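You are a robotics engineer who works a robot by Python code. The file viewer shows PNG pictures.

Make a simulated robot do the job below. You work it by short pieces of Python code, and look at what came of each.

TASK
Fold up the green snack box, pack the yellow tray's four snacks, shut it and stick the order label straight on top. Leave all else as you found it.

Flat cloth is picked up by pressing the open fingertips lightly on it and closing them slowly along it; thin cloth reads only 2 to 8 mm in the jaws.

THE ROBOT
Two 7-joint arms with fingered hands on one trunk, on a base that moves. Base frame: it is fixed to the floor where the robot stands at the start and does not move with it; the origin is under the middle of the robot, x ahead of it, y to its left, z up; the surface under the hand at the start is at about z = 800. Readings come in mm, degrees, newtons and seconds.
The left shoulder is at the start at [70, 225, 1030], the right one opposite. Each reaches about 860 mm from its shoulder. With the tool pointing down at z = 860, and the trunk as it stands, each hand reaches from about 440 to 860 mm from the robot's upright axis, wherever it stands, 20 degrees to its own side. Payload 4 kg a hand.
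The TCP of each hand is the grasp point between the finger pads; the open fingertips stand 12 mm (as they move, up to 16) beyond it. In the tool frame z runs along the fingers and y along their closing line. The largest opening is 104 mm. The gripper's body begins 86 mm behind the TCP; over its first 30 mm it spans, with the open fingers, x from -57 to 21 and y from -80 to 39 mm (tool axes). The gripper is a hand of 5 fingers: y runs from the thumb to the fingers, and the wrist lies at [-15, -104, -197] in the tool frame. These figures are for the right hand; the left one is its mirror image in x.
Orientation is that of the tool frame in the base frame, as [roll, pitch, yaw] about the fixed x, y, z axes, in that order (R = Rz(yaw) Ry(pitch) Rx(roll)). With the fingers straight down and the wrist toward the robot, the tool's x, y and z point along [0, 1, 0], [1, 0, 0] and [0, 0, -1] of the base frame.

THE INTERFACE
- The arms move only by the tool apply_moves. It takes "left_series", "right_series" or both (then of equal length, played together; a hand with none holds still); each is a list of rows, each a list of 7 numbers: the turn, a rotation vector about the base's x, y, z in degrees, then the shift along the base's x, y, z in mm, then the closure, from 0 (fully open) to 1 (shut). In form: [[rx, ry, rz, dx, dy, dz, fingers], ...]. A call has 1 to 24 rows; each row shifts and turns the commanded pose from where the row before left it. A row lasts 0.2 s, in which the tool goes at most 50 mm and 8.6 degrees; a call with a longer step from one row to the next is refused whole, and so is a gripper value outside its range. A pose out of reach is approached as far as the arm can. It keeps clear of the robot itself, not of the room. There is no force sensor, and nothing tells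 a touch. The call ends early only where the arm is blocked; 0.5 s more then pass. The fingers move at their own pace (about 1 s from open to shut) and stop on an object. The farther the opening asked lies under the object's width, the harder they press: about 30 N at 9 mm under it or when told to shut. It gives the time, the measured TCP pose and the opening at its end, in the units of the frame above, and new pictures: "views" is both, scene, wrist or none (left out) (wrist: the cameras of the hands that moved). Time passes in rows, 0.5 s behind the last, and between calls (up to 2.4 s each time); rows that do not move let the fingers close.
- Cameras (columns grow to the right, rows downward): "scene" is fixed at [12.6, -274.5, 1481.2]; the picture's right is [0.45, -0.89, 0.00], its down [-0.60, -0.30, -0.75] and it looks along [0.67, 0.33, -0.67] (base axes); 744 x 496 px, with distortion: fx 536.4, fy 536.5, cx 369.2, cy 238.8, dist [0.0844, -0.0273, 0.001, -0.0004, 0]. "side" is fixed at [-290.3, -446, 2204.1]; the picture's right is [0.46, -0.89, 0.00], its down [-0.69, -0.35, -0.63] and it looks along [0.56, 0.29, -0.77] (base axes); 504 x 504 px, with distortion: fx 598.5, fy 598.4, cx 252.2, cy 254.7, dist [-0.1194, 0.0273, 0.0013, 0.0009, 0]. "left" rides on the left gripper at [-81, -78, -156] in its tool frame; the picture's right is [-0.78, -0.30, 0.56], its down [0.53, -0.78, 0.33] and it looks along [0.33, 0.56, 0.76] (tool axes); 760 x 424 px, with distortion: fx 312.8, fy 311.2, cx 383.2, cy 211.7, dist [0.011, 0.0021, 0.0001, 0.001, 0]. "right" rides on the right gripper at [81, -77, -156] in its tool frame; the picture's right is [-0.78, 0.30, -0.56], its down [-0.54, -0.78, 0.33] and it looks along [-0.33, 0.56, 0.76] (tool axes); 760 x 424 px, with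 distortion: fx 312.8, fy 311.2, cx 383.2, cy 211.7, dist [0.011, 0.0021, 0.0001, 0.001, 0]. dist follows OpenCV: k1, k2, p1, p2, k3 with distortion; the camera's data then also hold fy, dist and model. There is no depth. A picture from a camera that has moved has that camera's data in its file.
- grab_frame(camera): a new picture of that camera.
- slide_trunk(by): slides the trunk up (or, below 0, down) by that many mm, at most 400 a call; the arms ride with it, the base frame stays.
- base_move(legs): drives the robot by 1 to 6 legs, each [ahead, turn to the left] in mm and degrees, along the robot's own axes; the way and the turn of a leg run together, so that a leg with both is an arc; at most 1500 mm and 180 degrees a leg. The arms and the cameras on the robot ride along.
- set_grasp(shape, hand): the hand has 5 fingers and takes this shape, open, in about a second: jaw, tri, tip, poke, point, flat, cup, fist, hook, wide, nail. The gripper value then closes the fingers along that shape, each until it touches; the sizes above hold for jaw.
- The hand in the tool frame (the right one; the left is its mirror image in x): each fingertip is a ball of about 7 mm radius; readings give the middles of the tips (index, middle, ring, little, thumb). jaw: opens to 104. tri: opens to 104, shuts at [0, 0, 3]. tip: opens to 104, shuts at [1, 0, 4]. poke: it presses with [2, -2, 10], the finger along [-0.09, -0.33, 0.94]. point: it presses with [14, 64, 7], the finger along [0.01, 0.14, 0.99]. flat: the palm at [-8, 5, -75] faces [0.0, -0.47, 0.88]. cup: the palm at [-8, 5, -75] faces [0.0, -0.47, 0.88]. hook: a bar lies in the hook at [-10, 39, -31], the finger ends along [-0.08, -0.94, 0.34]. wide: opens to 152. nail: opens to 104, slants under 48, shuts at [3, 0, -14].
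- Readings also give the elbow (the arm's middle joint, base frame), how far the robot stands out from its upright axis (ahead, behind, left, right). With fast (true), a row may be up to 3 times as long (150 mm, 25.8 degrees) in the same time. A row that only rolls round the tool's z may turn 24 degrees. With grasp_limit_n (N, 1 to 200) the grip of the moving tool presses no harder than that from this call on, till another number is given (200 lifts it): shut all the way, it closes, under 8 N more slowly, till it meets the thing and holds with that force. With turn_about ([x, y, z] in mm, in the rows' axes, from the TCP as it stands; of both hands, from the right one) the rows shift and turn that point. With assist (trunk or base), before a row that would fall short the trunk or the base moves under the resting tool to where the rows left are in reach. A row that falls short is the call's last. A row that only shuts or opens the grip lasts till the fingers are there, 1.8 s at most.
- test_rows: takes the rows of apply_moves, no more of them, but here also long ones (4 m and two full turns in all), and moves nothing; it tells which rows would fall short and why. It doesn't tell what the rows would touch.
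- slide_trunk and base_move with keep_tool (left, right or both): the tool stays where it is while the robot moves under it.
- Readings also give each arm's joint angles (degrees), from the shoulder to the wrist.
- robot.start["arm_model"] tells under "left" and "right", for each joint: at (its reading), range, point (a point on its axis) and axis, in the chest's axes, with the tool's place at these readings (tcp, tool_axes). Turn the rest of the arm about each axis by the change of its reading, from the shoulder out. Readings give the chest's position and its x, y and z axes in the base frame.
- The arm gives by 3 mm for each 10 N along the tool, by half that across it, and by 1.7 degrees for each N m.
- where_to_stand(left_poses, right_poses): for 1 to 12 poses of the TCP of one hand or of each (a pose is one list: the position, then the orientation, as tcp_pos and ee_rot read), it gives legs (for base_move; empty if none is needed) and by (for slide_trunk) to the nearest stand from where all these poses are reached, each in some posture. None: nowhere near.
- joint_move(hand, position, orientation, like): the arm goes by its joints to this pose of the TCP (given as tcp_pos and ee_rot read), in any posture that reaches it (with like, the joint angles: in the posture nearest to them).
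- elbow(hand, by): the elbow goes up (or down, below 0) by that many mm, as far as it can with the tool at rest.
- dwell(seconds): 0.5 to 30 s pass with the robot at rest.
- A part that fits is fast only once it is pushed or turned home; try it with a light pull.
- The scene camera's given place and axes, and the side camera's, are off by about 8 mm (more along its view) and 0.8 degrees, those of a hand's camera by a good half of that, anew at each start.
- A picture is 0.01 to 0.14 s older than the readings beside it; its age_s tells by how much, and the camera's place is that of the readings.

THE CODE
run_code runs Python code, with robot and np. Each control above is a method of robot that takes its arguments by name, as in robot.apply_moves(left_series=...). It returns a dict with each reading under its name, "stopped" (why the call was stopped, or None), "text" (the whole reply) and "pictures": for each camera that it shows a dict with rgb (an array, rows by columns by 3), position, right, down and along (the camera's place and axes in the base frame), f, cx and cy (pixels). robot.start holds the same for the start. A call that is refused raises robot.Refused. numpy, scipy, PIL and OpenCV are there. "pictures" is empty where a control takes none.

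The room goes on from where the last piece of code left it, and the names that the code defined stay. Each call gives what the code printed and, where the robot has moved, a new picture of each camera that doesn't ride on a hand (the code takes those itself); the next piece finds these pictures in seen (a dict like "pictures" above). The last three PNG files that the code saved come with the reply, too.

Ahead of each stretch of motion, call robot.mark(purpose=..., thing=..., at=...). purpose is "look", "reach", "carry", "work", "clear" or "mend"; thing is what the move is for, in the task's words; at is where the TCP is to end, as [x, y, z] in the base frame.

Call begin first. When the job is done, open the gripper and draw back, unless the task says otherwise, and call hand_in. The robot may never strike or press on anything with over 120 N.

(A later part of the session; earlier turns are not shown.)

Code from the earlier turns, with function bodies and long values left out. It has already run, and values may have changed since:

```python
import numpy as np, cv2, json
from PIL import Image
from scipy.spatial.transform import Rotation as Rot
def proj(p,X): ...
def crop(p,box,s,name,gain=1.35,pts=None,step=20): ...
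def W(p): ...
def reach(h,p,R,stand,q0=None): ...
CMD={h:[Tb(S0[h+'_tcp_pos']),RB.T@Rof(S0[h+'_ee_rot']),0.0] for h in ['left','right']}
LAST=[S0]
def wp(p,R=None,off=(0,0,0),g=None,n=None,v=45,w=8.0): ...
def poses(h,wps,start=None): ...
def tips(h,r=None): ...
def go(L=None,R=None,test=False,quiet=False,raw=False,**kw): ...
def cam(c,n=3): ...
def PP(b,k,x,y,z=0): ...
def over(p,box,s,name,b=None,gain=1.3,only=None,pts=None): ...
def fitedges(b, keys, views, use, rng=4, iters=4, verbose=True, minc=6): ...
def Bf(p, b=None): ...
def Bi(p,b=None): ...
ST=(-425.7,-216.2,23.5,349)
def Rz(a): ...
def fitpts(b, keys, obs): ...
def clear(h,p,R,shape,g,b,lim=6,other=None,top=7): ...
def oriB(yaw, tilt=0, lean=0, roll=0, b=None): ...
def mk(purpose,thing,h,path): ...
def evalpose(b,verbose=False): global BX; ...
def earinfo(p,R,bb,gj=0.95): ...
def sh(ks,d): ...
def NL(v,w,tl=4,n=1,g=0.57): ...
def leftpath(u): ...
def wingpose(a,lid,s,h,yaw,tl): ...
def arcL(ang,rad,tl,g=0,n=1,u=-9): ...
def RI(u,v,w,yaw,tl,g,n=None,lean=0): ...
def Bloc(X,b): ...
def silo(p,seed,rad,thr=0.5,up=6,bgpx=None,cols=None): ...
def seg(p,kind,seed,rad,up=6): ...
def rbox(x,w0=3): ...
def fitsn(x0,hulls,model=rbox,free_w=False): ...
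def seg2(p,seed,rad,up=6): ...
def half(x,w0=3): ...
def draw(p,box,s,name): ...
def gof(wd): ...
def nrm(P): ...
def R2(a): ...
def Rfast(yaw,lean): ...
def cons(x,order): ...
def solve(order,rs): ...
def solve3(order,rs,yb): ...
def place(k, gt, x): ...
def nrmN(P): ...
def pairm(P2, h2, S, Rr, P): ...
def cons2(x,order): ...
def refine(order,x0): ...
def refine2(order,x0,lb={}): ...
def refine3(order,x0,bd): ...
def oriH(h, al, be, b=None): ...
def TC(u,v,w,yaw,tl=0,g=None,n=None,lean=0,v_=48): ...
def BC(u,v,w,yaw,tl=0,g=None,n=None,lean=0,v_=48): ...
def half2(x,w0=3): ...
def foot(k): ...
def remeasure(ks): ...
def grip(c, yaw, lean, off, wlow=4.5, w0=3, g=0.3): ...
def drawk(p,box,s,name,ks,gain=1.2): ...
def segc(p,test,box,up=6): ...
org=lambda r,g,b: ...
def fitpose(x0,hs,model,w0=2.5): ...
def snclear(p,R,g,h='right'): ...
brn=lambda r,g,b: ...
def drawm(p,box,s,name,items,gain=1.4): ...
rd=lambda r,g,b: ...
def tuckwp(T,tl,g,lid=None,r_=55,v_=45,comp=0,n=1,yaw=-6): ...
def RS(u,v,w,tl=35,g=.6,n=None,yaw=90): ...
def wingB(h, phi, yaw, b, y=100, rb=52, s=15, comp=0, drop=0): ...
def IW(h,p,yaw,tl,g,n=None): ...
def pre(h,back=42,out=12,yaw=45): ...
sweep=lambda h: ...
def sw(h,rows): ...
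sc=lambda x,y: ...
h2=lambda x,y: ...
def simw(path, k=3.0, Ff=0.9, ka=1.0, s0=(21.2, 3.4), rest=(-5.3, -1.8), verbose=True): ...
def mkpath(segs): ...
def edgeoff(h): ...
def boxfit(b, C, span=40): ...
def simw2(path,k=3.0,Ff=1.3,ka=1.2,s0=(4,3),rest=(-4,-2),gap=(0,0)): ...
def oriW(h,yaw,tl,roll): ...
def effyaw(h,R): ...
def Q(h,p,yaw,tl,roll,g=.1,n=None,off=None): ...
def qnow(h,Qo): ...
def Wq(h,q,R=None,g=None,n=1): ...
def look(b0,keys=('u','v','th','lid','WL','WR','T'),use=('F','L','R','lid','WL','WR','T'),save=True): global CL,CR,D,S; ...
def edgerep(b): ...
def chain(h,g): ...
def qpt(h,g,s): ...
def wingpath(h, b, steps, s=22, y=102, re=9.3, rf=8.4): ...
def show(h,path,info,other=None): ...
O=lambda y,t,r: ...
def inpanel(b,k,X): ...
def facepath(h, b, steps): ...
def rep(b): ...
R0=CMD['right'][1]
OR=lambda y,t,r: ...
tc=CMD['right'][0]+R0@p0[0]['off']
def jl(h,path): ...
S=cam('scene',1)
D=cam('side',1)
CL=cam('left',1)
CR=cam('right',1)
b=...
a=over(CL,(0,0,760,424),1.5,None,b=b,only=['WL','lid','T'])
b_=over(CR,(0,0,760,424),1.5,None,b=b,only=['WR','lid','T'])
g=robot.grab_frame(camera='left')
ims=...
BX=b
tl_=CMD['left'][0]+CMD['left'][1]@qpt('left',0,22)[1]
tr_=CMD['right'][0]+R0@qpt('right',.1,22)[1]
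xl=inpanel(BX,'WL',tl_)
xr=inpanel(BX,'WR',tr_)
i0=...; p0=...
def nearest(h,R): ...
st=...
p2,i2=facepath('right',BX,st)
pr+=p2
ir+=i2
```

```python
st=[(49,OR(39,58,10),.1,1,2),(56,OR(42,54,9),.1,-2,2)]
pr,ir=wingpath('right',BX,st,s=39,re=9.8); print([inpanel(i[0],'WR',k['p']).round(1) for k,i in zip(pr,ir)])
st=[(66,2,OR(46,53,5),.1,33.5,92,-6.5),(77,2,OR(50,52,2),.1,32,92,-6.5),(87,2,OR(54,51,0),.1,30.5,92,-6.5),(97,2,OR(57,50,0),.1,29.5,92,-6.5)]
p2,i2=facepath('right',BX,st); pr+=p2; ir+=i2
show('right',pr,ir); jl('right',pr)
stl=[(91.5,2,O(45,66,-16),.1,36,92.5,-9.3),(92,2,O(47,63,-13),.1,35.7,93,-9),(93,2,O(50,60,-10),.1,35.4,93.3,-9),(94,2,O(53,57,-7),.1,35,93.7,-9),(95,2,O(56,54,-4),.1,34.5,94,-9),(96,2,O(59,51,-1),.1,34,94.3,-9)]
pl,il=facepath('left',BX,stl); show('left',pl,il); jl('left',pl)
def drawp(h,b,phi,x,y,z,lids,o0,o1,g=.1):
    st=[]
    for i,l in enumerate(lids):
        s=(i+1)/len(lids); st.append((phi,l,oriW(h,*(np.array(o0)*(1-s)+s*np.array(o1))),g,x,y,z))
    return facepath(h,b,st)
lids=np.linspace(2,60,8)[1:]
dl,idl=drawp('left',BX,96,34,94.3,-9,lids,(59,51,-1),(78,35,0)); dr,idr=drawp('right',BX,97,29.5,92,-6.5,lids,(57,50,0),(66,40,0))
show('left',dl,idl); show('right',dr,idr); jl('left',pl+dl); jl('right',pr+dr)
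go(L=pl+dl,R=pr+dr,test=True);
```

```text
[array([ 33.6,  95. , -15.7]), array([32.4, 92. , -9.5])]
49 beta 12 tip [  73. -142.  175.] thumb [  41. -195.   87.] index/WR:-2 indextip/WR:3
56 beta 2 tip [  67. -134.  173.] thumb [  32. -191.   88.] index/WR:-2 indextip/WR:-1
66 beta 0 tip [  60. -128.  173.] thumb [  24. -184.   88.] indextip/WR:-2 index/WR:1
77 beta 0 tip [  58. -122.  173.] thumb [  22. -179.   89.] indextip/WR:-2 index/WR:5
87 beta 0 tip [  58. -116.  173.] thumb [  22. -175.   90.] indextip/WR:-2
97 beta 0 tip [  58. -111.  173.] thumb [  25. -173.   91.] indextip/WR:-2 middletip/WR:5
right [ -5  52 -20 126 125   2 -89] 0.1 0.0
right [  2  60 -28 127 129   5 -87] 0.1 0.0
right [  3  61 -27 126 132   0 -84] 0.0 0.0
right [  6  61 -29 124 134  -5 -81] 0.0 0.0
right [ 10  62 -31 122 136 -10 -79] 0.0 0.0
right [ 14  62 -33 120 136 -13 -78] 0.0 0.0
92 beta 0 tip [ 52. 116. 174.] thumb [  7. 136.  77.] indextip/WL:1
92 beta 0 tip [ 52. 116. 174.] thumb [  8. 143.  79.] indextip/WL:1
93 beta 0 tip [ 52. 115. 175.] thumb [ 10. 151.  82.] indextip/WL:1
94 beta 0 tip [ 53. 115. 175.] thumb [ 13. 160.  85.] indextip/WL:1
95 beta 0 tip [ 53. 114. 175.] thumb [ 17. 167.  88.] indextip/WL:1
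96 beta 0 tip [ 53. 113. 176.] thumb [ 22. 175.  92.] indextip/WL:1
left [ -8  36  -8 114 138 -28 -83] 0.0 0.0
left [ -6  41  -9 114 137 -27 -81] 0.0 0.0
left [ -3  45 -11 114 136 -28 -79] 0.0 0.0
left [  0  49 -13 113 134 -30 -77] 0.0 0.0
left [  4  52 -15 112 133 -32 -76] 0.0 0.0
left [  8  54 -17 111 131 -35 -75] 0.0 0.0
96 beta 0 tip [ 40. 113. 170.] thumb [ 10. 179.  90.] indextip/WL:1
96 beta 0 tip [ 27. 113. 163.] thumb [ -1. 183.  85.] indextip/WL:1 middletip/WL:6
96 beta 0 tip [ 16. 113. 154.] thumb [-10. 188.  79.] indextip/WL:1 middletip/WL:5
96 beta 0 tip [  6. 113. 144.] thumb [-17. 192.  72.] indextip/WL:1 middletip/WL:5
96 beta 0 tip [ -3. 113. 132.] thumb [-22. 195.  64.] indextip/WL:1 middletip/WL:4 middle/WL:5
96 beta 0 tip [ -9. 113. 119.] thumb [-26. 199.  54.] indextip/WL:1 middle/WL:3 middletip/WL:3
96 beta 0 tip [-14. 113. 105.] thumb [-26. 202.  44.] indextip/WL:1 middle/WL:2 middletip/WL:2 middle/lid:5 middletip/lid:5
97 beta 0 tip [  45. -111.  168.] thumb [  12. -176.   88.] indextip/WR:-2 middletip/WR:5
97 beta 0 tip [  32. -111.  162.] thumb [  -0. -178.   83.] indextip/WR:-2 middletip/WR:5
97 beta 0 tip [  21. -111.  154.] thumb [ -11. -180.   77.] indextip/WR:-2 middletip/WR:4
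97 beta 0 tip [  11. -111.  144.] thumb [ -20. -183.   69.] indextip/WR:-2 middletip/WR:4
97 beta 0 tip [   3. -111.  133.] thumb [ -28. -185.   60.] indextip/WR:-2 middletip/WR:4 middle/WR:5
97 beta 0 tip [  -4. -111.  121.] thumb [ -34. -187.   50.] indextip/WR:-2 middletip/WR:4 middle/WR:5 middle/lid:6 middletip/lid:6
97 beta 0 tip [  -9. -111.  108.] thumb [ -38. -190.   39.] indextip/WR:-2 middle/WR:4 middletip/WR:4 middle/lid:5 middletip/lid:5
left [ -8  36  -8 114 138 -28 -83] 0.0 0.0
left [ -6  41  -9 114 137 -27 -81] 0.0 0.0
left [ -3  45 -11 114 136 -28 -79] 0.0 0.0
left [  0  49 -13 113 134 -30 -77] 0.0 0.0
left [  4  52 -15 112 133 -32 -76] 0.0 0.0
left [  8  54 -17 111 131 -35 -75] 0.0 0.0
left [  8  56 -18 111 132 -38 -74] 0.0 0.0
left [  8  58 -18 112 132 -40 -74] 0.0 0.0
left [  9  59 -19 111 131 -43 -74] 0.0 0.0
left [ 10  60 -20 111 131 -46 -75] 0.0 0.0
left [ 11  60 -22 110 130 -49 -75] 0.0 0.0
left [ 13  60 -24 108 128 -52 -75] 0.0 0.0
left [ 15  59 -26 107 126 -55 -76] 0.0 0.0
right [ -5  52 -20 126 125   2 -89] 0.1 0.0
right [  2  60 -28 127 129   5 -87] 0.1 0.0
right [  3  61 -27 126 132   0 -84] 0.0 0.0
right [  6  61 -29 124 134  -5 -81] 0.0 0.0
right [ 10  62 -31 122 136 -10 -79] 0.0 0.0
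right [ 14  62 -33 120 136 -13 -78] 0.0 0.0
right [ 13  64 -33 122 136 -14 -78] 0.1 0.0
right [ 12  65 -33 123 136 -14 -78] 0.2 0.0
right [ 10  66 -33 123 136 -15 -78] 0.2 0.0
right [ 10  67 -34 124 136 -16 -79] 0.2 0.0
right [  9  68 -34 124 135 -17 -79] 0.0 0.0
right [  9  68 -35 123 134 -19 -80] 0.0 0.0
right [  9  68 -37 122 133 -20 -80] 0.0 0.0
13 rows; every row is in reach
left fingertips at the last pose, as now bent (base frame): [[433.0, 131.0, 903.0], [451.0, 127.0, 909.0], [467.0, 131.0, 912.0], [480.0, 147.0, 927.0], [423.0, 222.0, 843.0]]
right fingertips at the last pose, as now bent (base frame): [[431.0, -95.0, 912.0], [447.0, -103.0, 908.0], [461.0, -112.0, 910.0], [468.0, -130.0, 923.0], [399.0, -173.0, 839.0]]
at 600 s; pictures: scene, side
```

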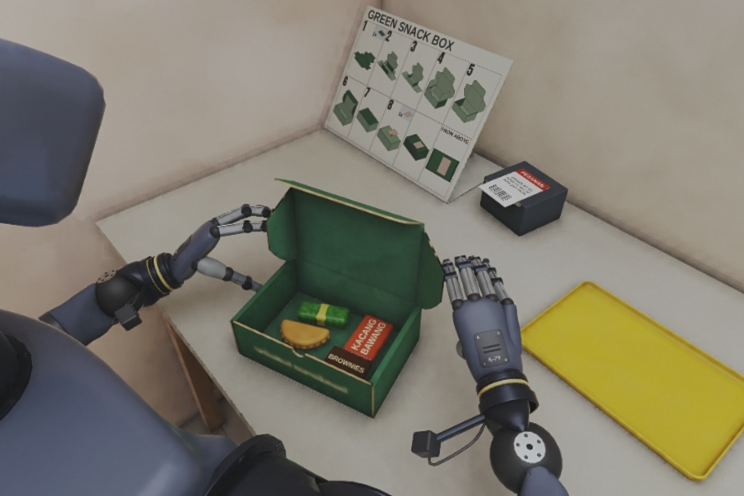

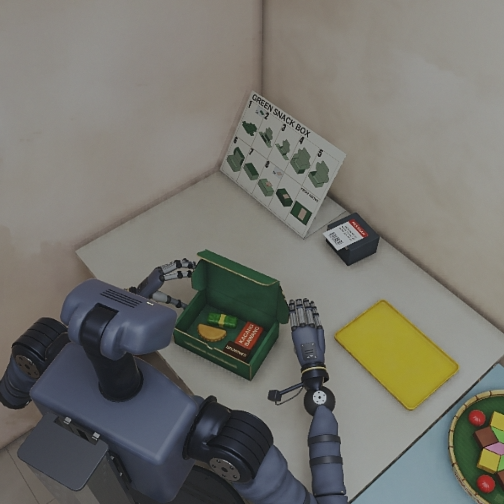

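```python
stl=[(91.5,2,O(45,66,-16),.1,36,92.5,-9),(92,2,O(47,63,-13),.1,35.7,93,-8.5),(93,2,O(50,60,-10),.1,35.4,93.3,-8),(94,2,O(53,57,-7),.1,35,93.7,-7.5),(95,2,O(56,54,-4),.1,34.5,94,-7.5),(96,2,O(59,51,-1),.1,34,94.3,-7.5)]
pl,il=facepath('left',BX,stl)
print(len(poses('left',pl)),len(poses('right',pr)))
mk('work','right lid wing of the snack box','right',pr)
r=go(L=pl,R=pr)
BREF=dict(BX)
b=look(dict(BX,WR=95,WL=95)); rep(b)
```

```text
6 6
t601.5 left tcp [-39.2 125.5 136.3] err [-0.1 -1.2  0.6] rot [0.1 0.1 0. ] w 91.7 q [8, 54, -17, 112, 131, -34, -74] elb [-511.  279.  156.] chest 1150.5
    tips [[-13.4, 98.6, 176.8], [-3.1, 112.5, 175.3], [-64.1, 144.6, 91.8]] tool [[-6.1, 54.6, 3.1], [11.2, 53.5, 3.6], [0.6, -54.3, 3.7]]
t601.5 right tcp [  69.8 -144.   134.4] err [ 1.  -0.6  0.5] rot [ 0.1 -0.2  0.1] w 93.6 q [13, 62, -33, 120, 136, -14, -79] elb [-110. -632.  191.] chest 1150.5
    tips [[70.4, -105.9, 172.8], [88.1, -110.2, 173.4], [62.7, -176.9, 90.8]] tool [[7.1, 53.4, 4.0], [-11.1, 53.5, 3.2], [0.4, -55.1, 2.1]]
{'u': -20.2, 'v': -26.9, 'th': 19.2, 'lid': 8.5, 'WL': 98.0, 'WR': 247.8, 'T': 45.0} n 458 med 0.98
box in ref [ 1.7 -4.4  0. ] -1.9
left index in wing [ 28.1 -99.1 -12.4] index box [ 47.6 116.3 176.8] thumb box [ 14.9 176.4  91.8]
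right index in wing [-15.2  94.3 -10. ] index box [  59.6 -104.5  172.8] thumb box [  29.  -169.    90.8]
at 601 s; pictures: scene, side, a.png, b.png
```

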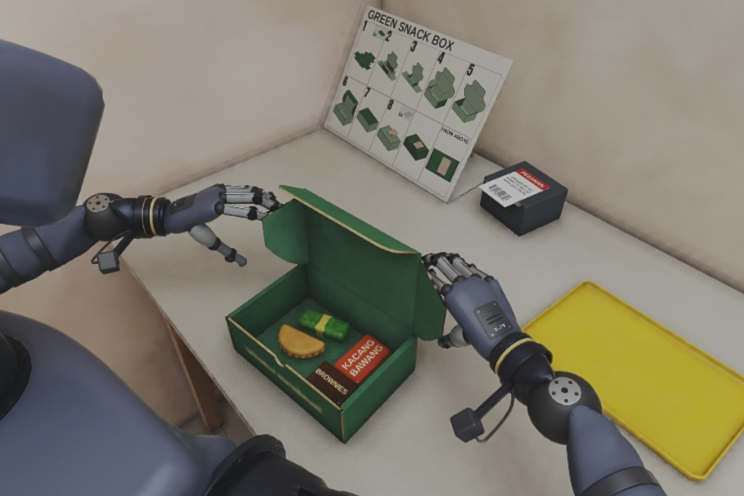

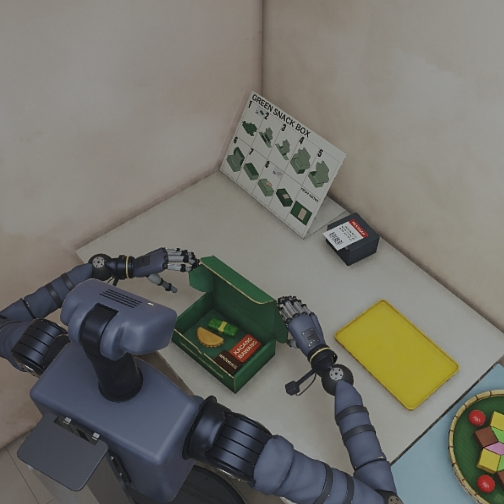

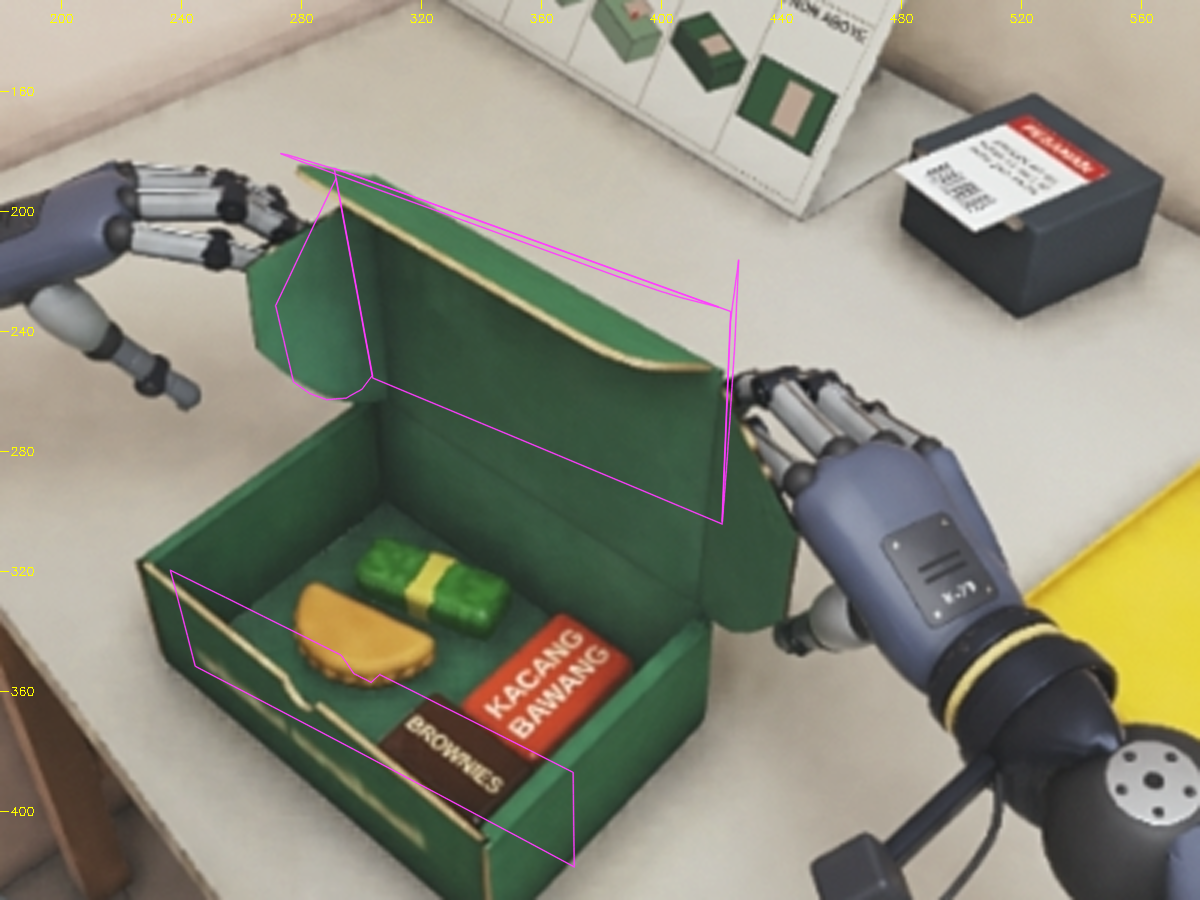

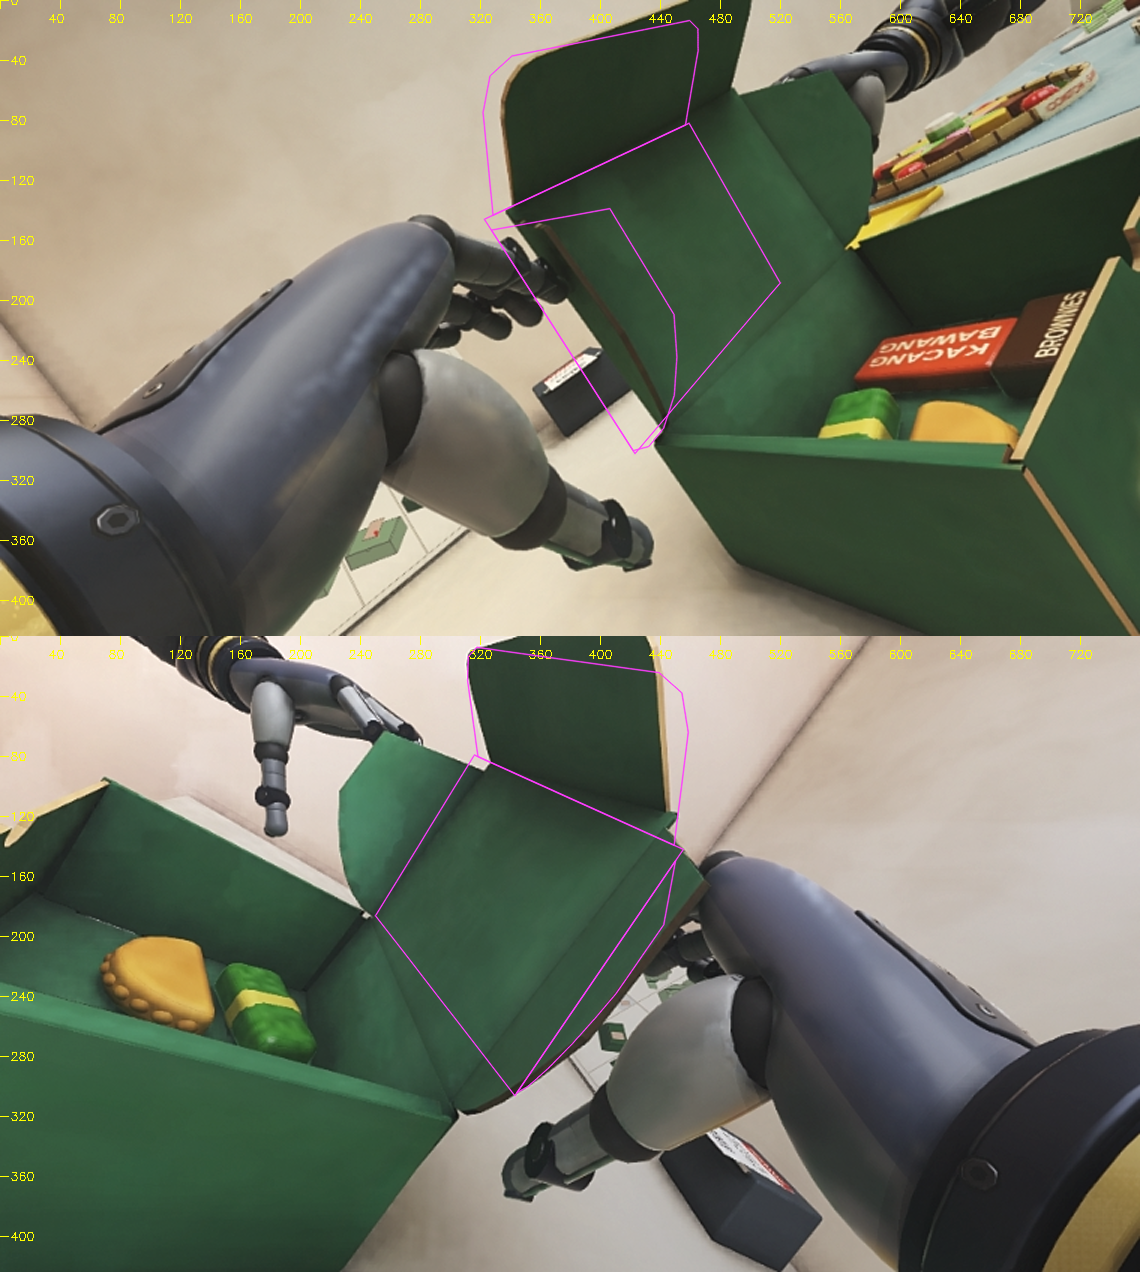

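```python
obs=[(S,'F',77,-114.5,(180+143/3,130+563/3)),(S,'F',77,114.5,(180+483/3,130+838/3)),(S,'lid',149.5,-108,(180+722/3,130+370/3)),(S,'lid',0,-108,(180+700/3,130+612/3)),(S,'lid',0,108,(180+385/3,130+400/3)),(S,'WL',68,-118,(180+248/3,130+268/3))]
for o in obs: print(proj(S,W(PP(BX,o[1],o[2],o[3]))).round(0),np.round(o[4]))
b=fitpts(dict(BX,WL=70,WR=40),['u','v','th','lid','WL'],obs)
if isinstance(b,tuple): b=b[0]
for rg in (9,6,3): b=fitedges(b,['u','v','th','lid','WL','WR','T'],[S,D,CL,CR],['F','L','R','lid','WL','WR','T'],rng=rg)
over(S,(180,150,580,450),3,'a.png',b=b,only=['F','lid','WL','WR','T'])
a=over(CL,(0,0,760,424),1.5,None,b=b,only=['WL','lid','T']); b_=over(CR,(0,0,760,424),1.5,None,b=b,only=['WR','lid','T'])
Image.fromarray(np.vstack([a,b_])).save('b.png')
edgerep(b); rep(b)
```

```text
[233. 322.] [228. 318.]
[370. 385.] [341. 409.]
[424. 224.] [421. 253.]
[416. 302.] [413. 334.]
[298. 256.] [308. 263.]
[267. 221.] [263. 219.]
{'u': -46.4, 'v': -36.0, 'th': 8.3, 'lid': 3.2, 'WL': 73.7} 3.6
{'u': -46.2, 'v': -36.3, 'th': 8.4, 'lid': 3.3, 'WL': 71.5, 'WR': 26.5, 'T': 54.4} n 1250 med 0.74
{'u': -46.3, 'v': -36.3, 'th': 8.4, 'lid': 3.3, 'WL': 71.6, 'WR': 26.5, 'T': 54.5} n 1179 med 0.52
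{'u': -46.3, 'v': -36.4, 'th': 8.4, 'lid': 3.3, 'WL': 71.5, 'WR': 26.3, 'T': 54.3} n 1016 med 0.49
left edge ref [ 23.4 117.9 183.4] tool [-27.9  45.6 -17.8] Q [ 49.  116.8 181.7]
right edge ref [  -8.9 -181.2  182.5] tool [ 24.7  -0.3 -75.5] Q [  49.1 -123.7  185.3]
box in ref [-26.1  -3.8   0. ] -12.7
left index in wing [ 38.7 -96.2  -9. ] index box [ 52.2 128.8 176.8] thumb box [  8.7 181.7  91.8]
right index in wing [-28.5  93.5  -7.6] index box [105.4 -85.8 172.8] thumb box [  87.4 -154.9   90.8]
at 601 s; pictures: a.png, b.png
```

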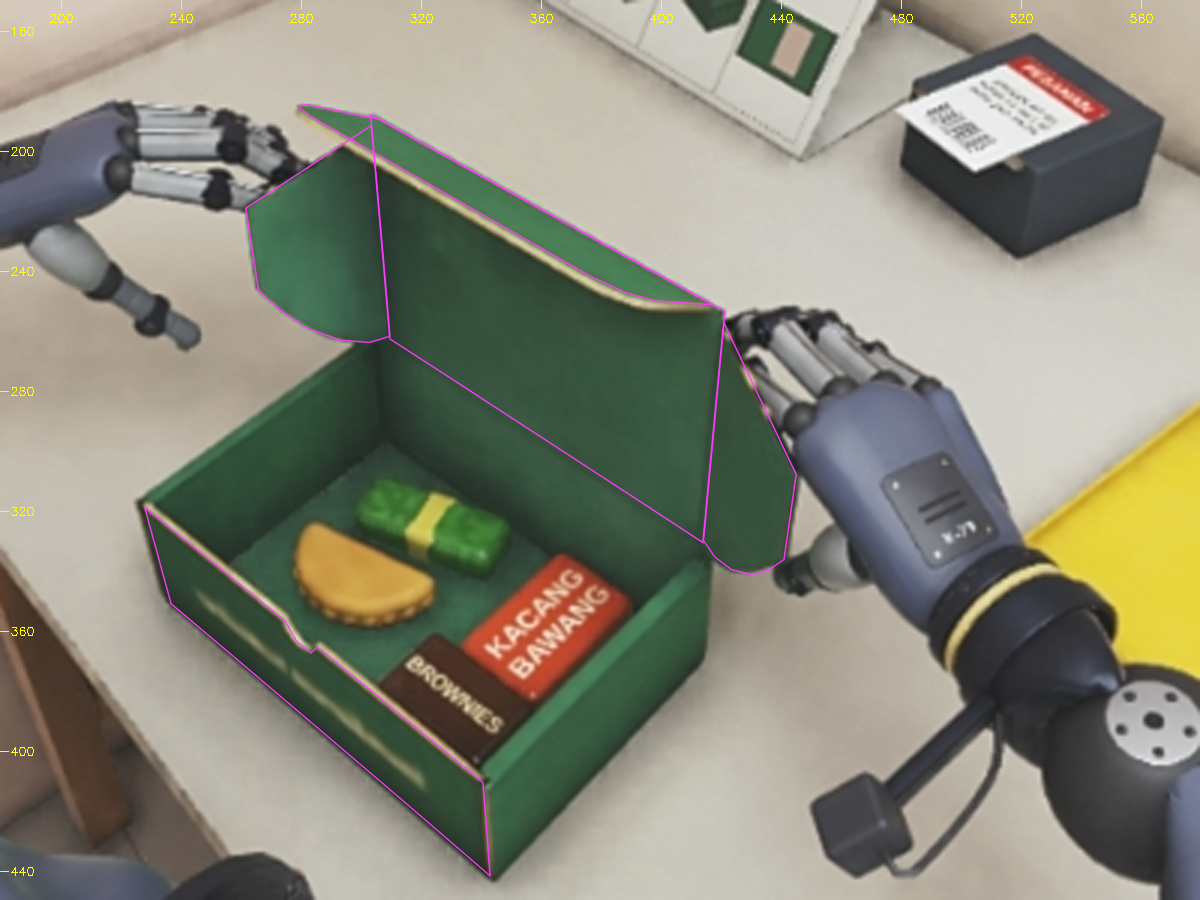

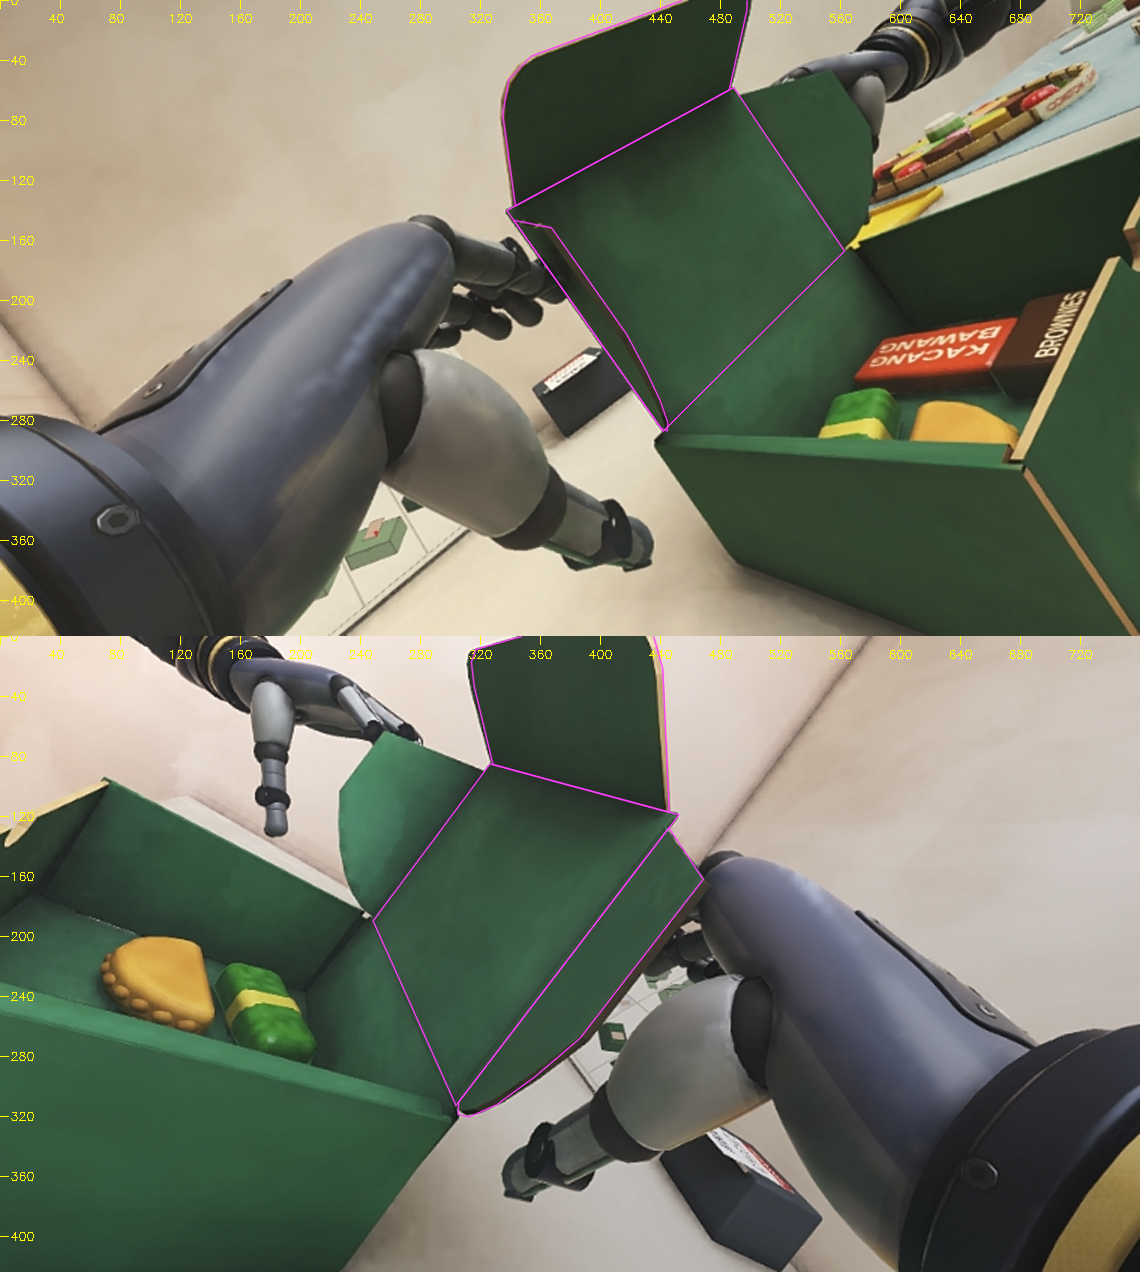

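```python
BX=b
print(nearest('left',CMD['left'][1]),nearest('right',CMD['right'][1]))
Brest=dict(BX,WL=50,WR=15)
BN=dict(BX,u=70.,v=-8.,th=23.,WL=50,WR=15)
tL=qpt('left',.1,22)[1]; tR=qpt('right',.1,22)[1]
def TI(h,p,R,g=.1,n=None): return wp(p,R,off=qpt(h,g,22)[1],g=g,n=n,v=48,w=8.4)
pl=[TI('left',Bf((62,150,177)),O(48,49,-1)),TI('left',Bf((30,185,172)),O(54,42,0),g=.2),TI('left',Bf((-25,165,150)),O(68,26,0),g=.4),BC(-52,116,112,-88,3,g=.55),BC(-53,114.5,64,-90,0,g=.55)]
def oN(h,y,t,r_): return Rz(BN['th']-BX['th'])@oriW(h,y,t,r_)
tr0=Bi(CMD['right'][0]+CMD['right'][1]@tR); print(tr0)
RW=oN('right',55,50,0)
pw,iw=wingpath('right',BN,[(12,RW,.1,3,0)],s=14); pwait=pw[0]['p']+Rz(BN['th'])@np.array([16,-8,0]); print(Bi(pwait,BN),pwait)
pr=[TI('right',Bf(tr0+[22,-3,0]),CMD['right'][1]),TI('right',pwait,RW)]
def sweep(h,path,b,shape='jaw',start=None,other=None):
    for i,(p,R,g) in enumerate(poses(h,path,start)): print(h,i,Bi(p,b).round(0),round(g,2),clear(h,p,R,shape,g,b,lim=12))
sweep('left',pl,Brest); sweep('right',pr,Brest); jl('left',pl)
go(L=pl,R=pr,test=True);
```

```text
[46.3 51.  -1. ] [69.7 50.   0. ]
[105.52281548 -85.86199859 173.12328001]
[ 102.14907028 -180.47021212  176.74293115] [ 234.54404461 -134.21088466  176.74293115]
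left 0 [ 41. 182. 138.] 0.1 index/WL:8 indextip/WL:8
left 1 [ 26. 201. 140.] 0.15 indextip/WL:12
left 2 [ 12. 219. 142.] 0.2 
left 3 [ -3. 214. 140.] 0.27 
left 4 [-18. 207. 138.] 0.33 
left 5 [-33. 200. 136.] 0.4 
left 6 [-38. 179. 130.] 0.44 
left 7 [-42. 158. 124.] 0.48 
left 8 [-47. 137. 118.] 0.51 
left 9 [-52. 116. 112.] 0.55 
left 10 [-53. 115.  88.] 0.55 
left 11 [-53. 115.  64.] 0.55 index/F:7 indextip/F:8
right 0 [ 120. -126.  134.] 0.1 palm/WR:7 index/WR:10
right 1 [ 154. -138.  135.] 0.1 
right 2 [ 188. -150.  136.] 0.1 
right 3 [ 222. -162.  137.] 0.1 
right 4 [ 256. -174.  138.] 0.1 
left [ 13  55 -19 106 132 -40 -73] 0.0 0.0
left [ 14  58 -18 105 133 -46 -73] 0.0 0.0
left [ 15  61 -17 103 134 -52 -73] 0.0 0.0
left [ 19  64 -20 104 131 -56 -71] 0.0 0.0
left [ 23  65 -24 106 128 -60 -68] 0.0 0.0
left [ 27  66 -27 108 124 -65 -65] 0.0 0.0
left [ 33  63 -32 110 118 -68 -60] 0.0 0.0
left [ 39  59 -37 113 111 -72 -56] 0.0 0.0
left [ 44  55 -41 114 106 -77 -52] 0.0 0.0
left [ 48  50 -46 116 101 -82 -48] 0.0 0.0
left [ 46  50 -48 115  98 -81 -50] 0.0 0.0
left [ 45  49 -50 114  95 -80 -52] 0.0 0.0
12 rows; every row is in reach
left fingertips at the last pose, as now bent (base frame): [[375.0, 85.0, 863.0], [392.0, 82.0, 862.0], [407.0, 76.0, 865.0], [423.0, 74.0, 883.0], [409.0, 189.0, 863.0]]
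right fingertips at the last pose, as now bent (base frame): [[638.0, -189.0, 977.0], [652.0, -199.0, 977.0], [664.0, -210.0, 979.0], [667.0, -231.0, 989.0], [602.0, -250.0, 895.0]]
at 601 s; pictures: scene, side
```

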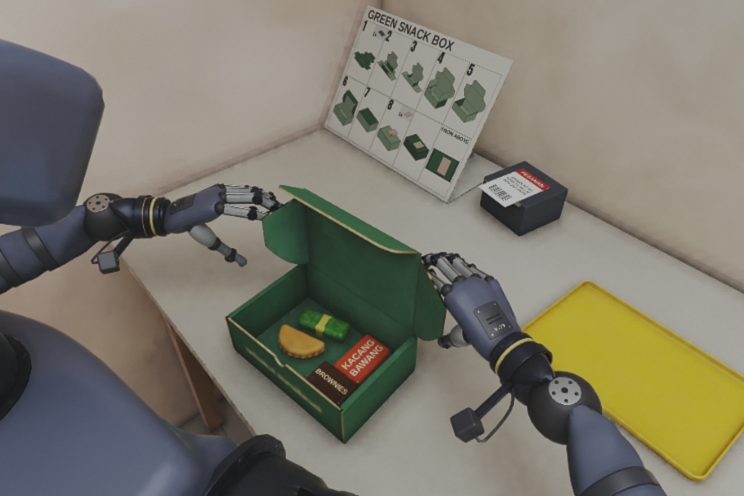

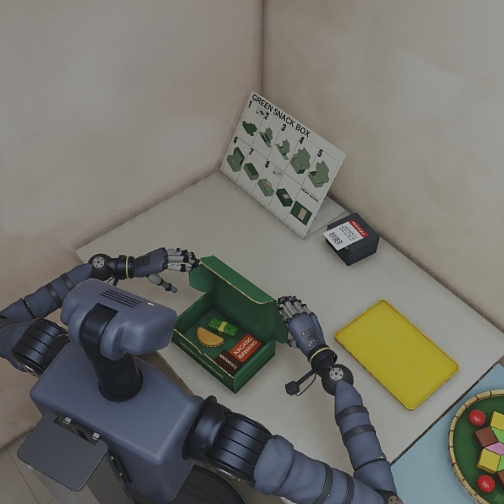

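```python
pl[3]=BC(-48,116,108,-89,2,g=.55)
mk('mend','snack box, left wall','left',pl[:4])
r=go(L=pl[:4],R=pr)
BREF=dict(BX)
b=look(dict(BX,WL=50,WR=16)); rep(b)
```

```text
t604.0 left tcp [-113.    71.1  109.1] err [-2.3 -0.3  1.1] rot [ 0.2  0.  -0.1] w 44.2 q [48, 49, -46, 116, 99, -83, -48] elb [-377.  313.  204.] chest 1148.7
    tips [[-114.6, 43.5, 107.1], [-97.7, 44.2, 106.0], [-118.2, 99.4, 105.4]] tool [[-6.1, 26.9, 2.8], [10.7, 28.9, 4.0], [-0.6, -28.9, 2.8]]
t604.0 right tcp [ 235.5 -170.8  136.8] err [ 2.8  0.8 -0.7] rot [ 0.1 -0.2  0.1] w 93.6 q [34, 50, -32, 84, 138, -40, -81] elb [ -49. -567.  177.] chest 1148.7
    tips [[237.8, -132.4, 175.1], [253.8, -137.1, 175.8], [228.3, -203.8, 93.2]] tool [[5.6, 53.8, 4.6], [-11.1, 53.5, 3.2], [0.4, -55.1, 2.1]]
{'u': -46.7, 'v': -36.4, 'th': 8.3, 'lid': 2.2, 'WL': 56.3, 'WR': 26.2, 'T': 54.1} n 919 med 0.29
box in ref [-0.4  0.   0. ] -0.1
left index in wing [106.2 -21.2  93.8] index box [-55.8  88.9 107.1] thumb box [-51.2 144.7 105.4]
right index in wing [ -54.3  103.3 -173.6] index box [ 267.7 -135.9  175.1] thumb box [ 248.  -205.2   93.2]
at 604 s; pictures: scene, side, a.png, b.png
```

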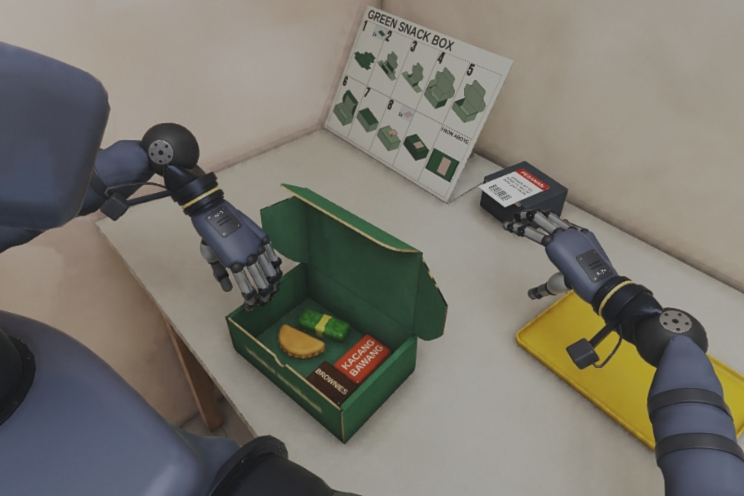

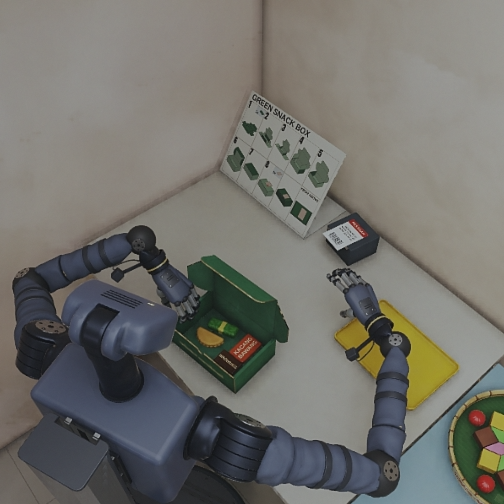

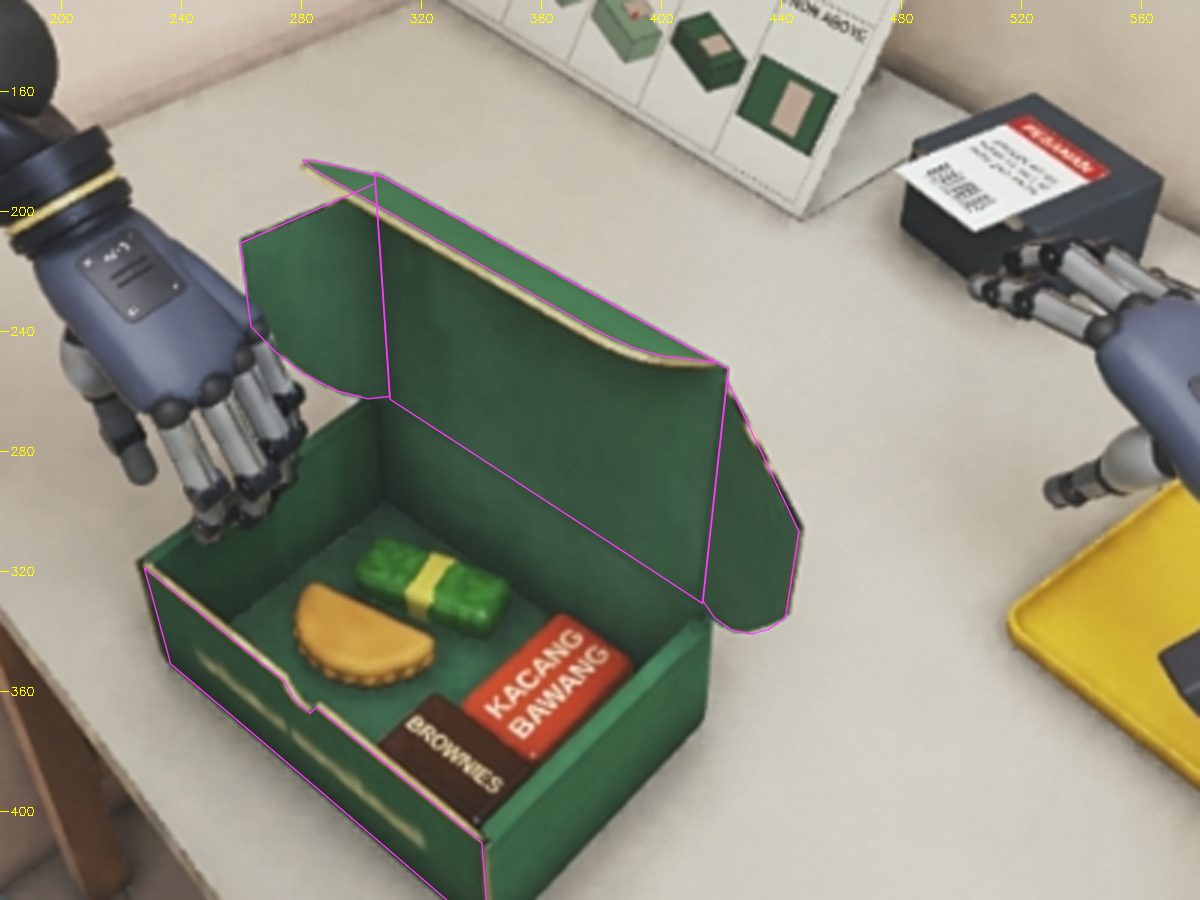

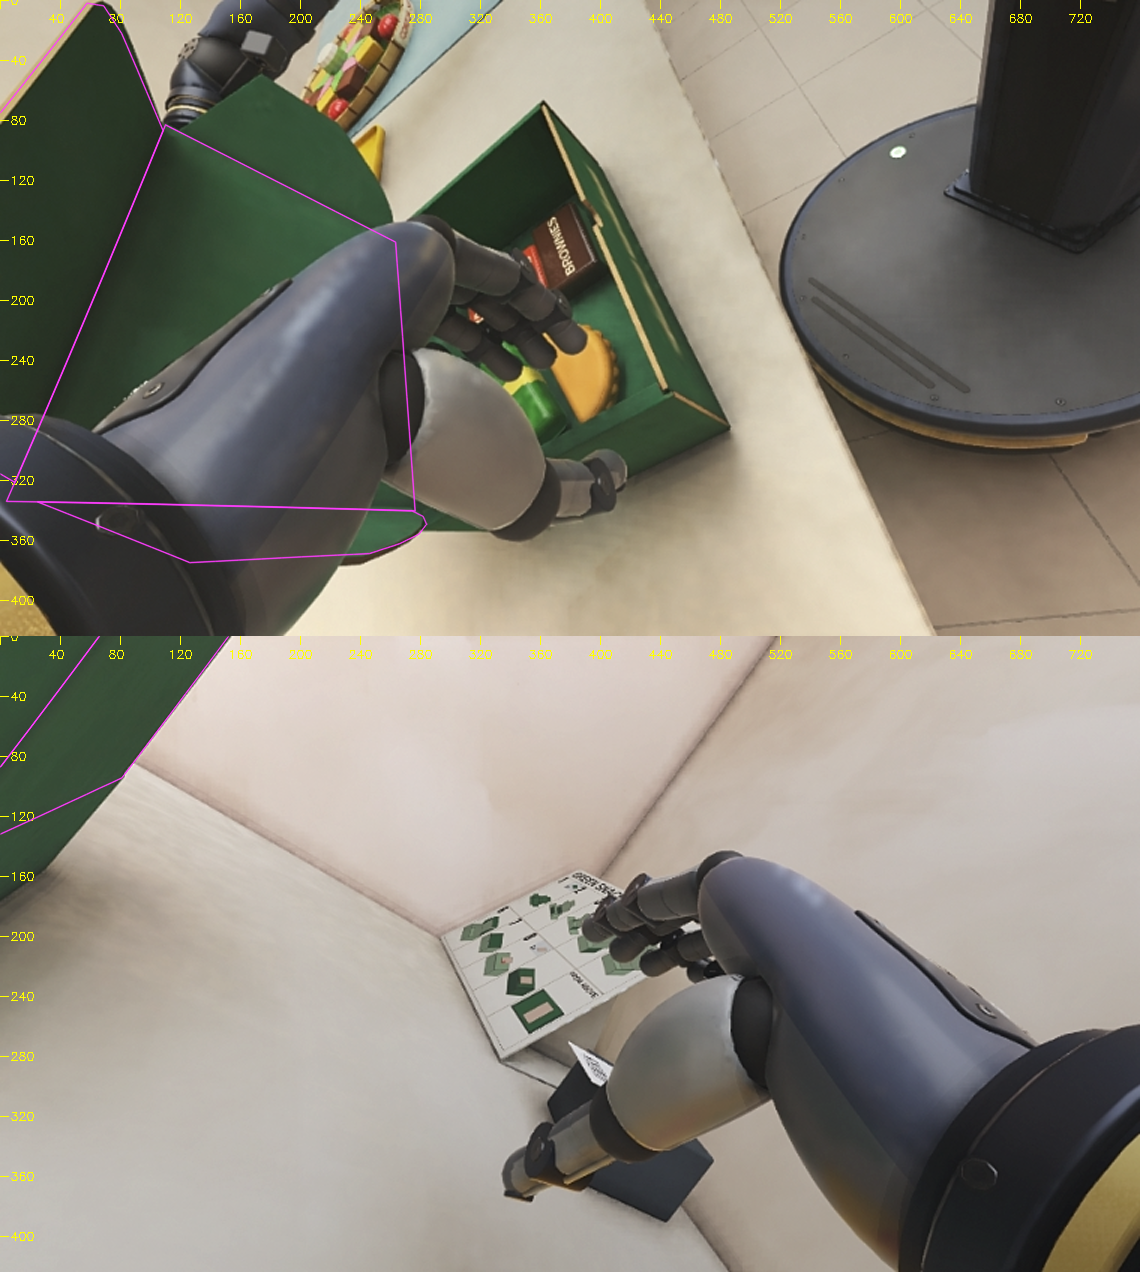

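```python
BX=b
p1=[BC(-47,114.5,64,-90,0,g=.6),BC(-47,114.5,64,-90,0,g=1,n=1)]
mk('reach','snack box, left wall','left',p1)
r=go(L=p1,grasp_limit_n=28)
print('width',r['left_grip_width'])
if 3<r['left_grip_width']<14:
    BN=dict(BX,u=70.,v=-8.,th=23.)
    p2=[wp(Bf((-47,114.5,63),BN),oriB(-90,0,b=BN),g=1,n=5)]
    mk('mend','snack box','left',p2)
    r=go(L=p2)
    BREF=dict(BN)
    b=look(BN); rep(b)
```

```text
t606.6 left tcp [-111.8   69.6   64.5] err [-2.1 -0.5  0.5] rot [ 0.  -0.2  0. ] w 4.7 q [45, 48, -49, 114, 94, -81, -51] elb [-384.  303.  194.] chest 1148.7
    tips [[-117.2, 62.7, 61.0], [-99.2, 64.3, 60.0], [-113.8, 81.1, 61.4]] tool [[-6.4, 6.1, 3.5], [11.7, 7.1, 4.5], [-0.3, -11.7, 3.1]]
width 4.7
t608.2 left tcp [-20.2  77.   64.5] err [-2.2 -2.1  1.5] rot [-0.1  0.2 -0.1] w 1.6 q [51, 38, -50, 100, 87, -79, -43] elb [-327.  282.  185.] chest 1148.7
    tips [[-25.7, 68.7, 60.7], [-5.9, 76.2, 60.6], [-25.8, 87.4, 61.2]] tool [[-8.3, 5.5, 3.8], [12.9, 6.3, 3.9], [-1.1, -11.8, 3.3]]
{'u': 71.9, 'v': -4.1, 'th': 25.2, 'lid': 1.7, 'WL': 55.2, 'WR': 26.0, 'T': 58.9} n 993 med 0.49
box in ref [3.3 2.9 0. ] 2.2
left index in wing [114.3  26.6  80.2] index box [-57.3 107.4  60.7] thumb box [-49.4 124.4  61.2]
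right index in wing [ 67.9  96.5 -38.6] index box [  93.7 -185.9  175.9] thumb box [  54.7 -246.4   94. ]
at 608 s; pictures: scene, side, a.png, b.png
```

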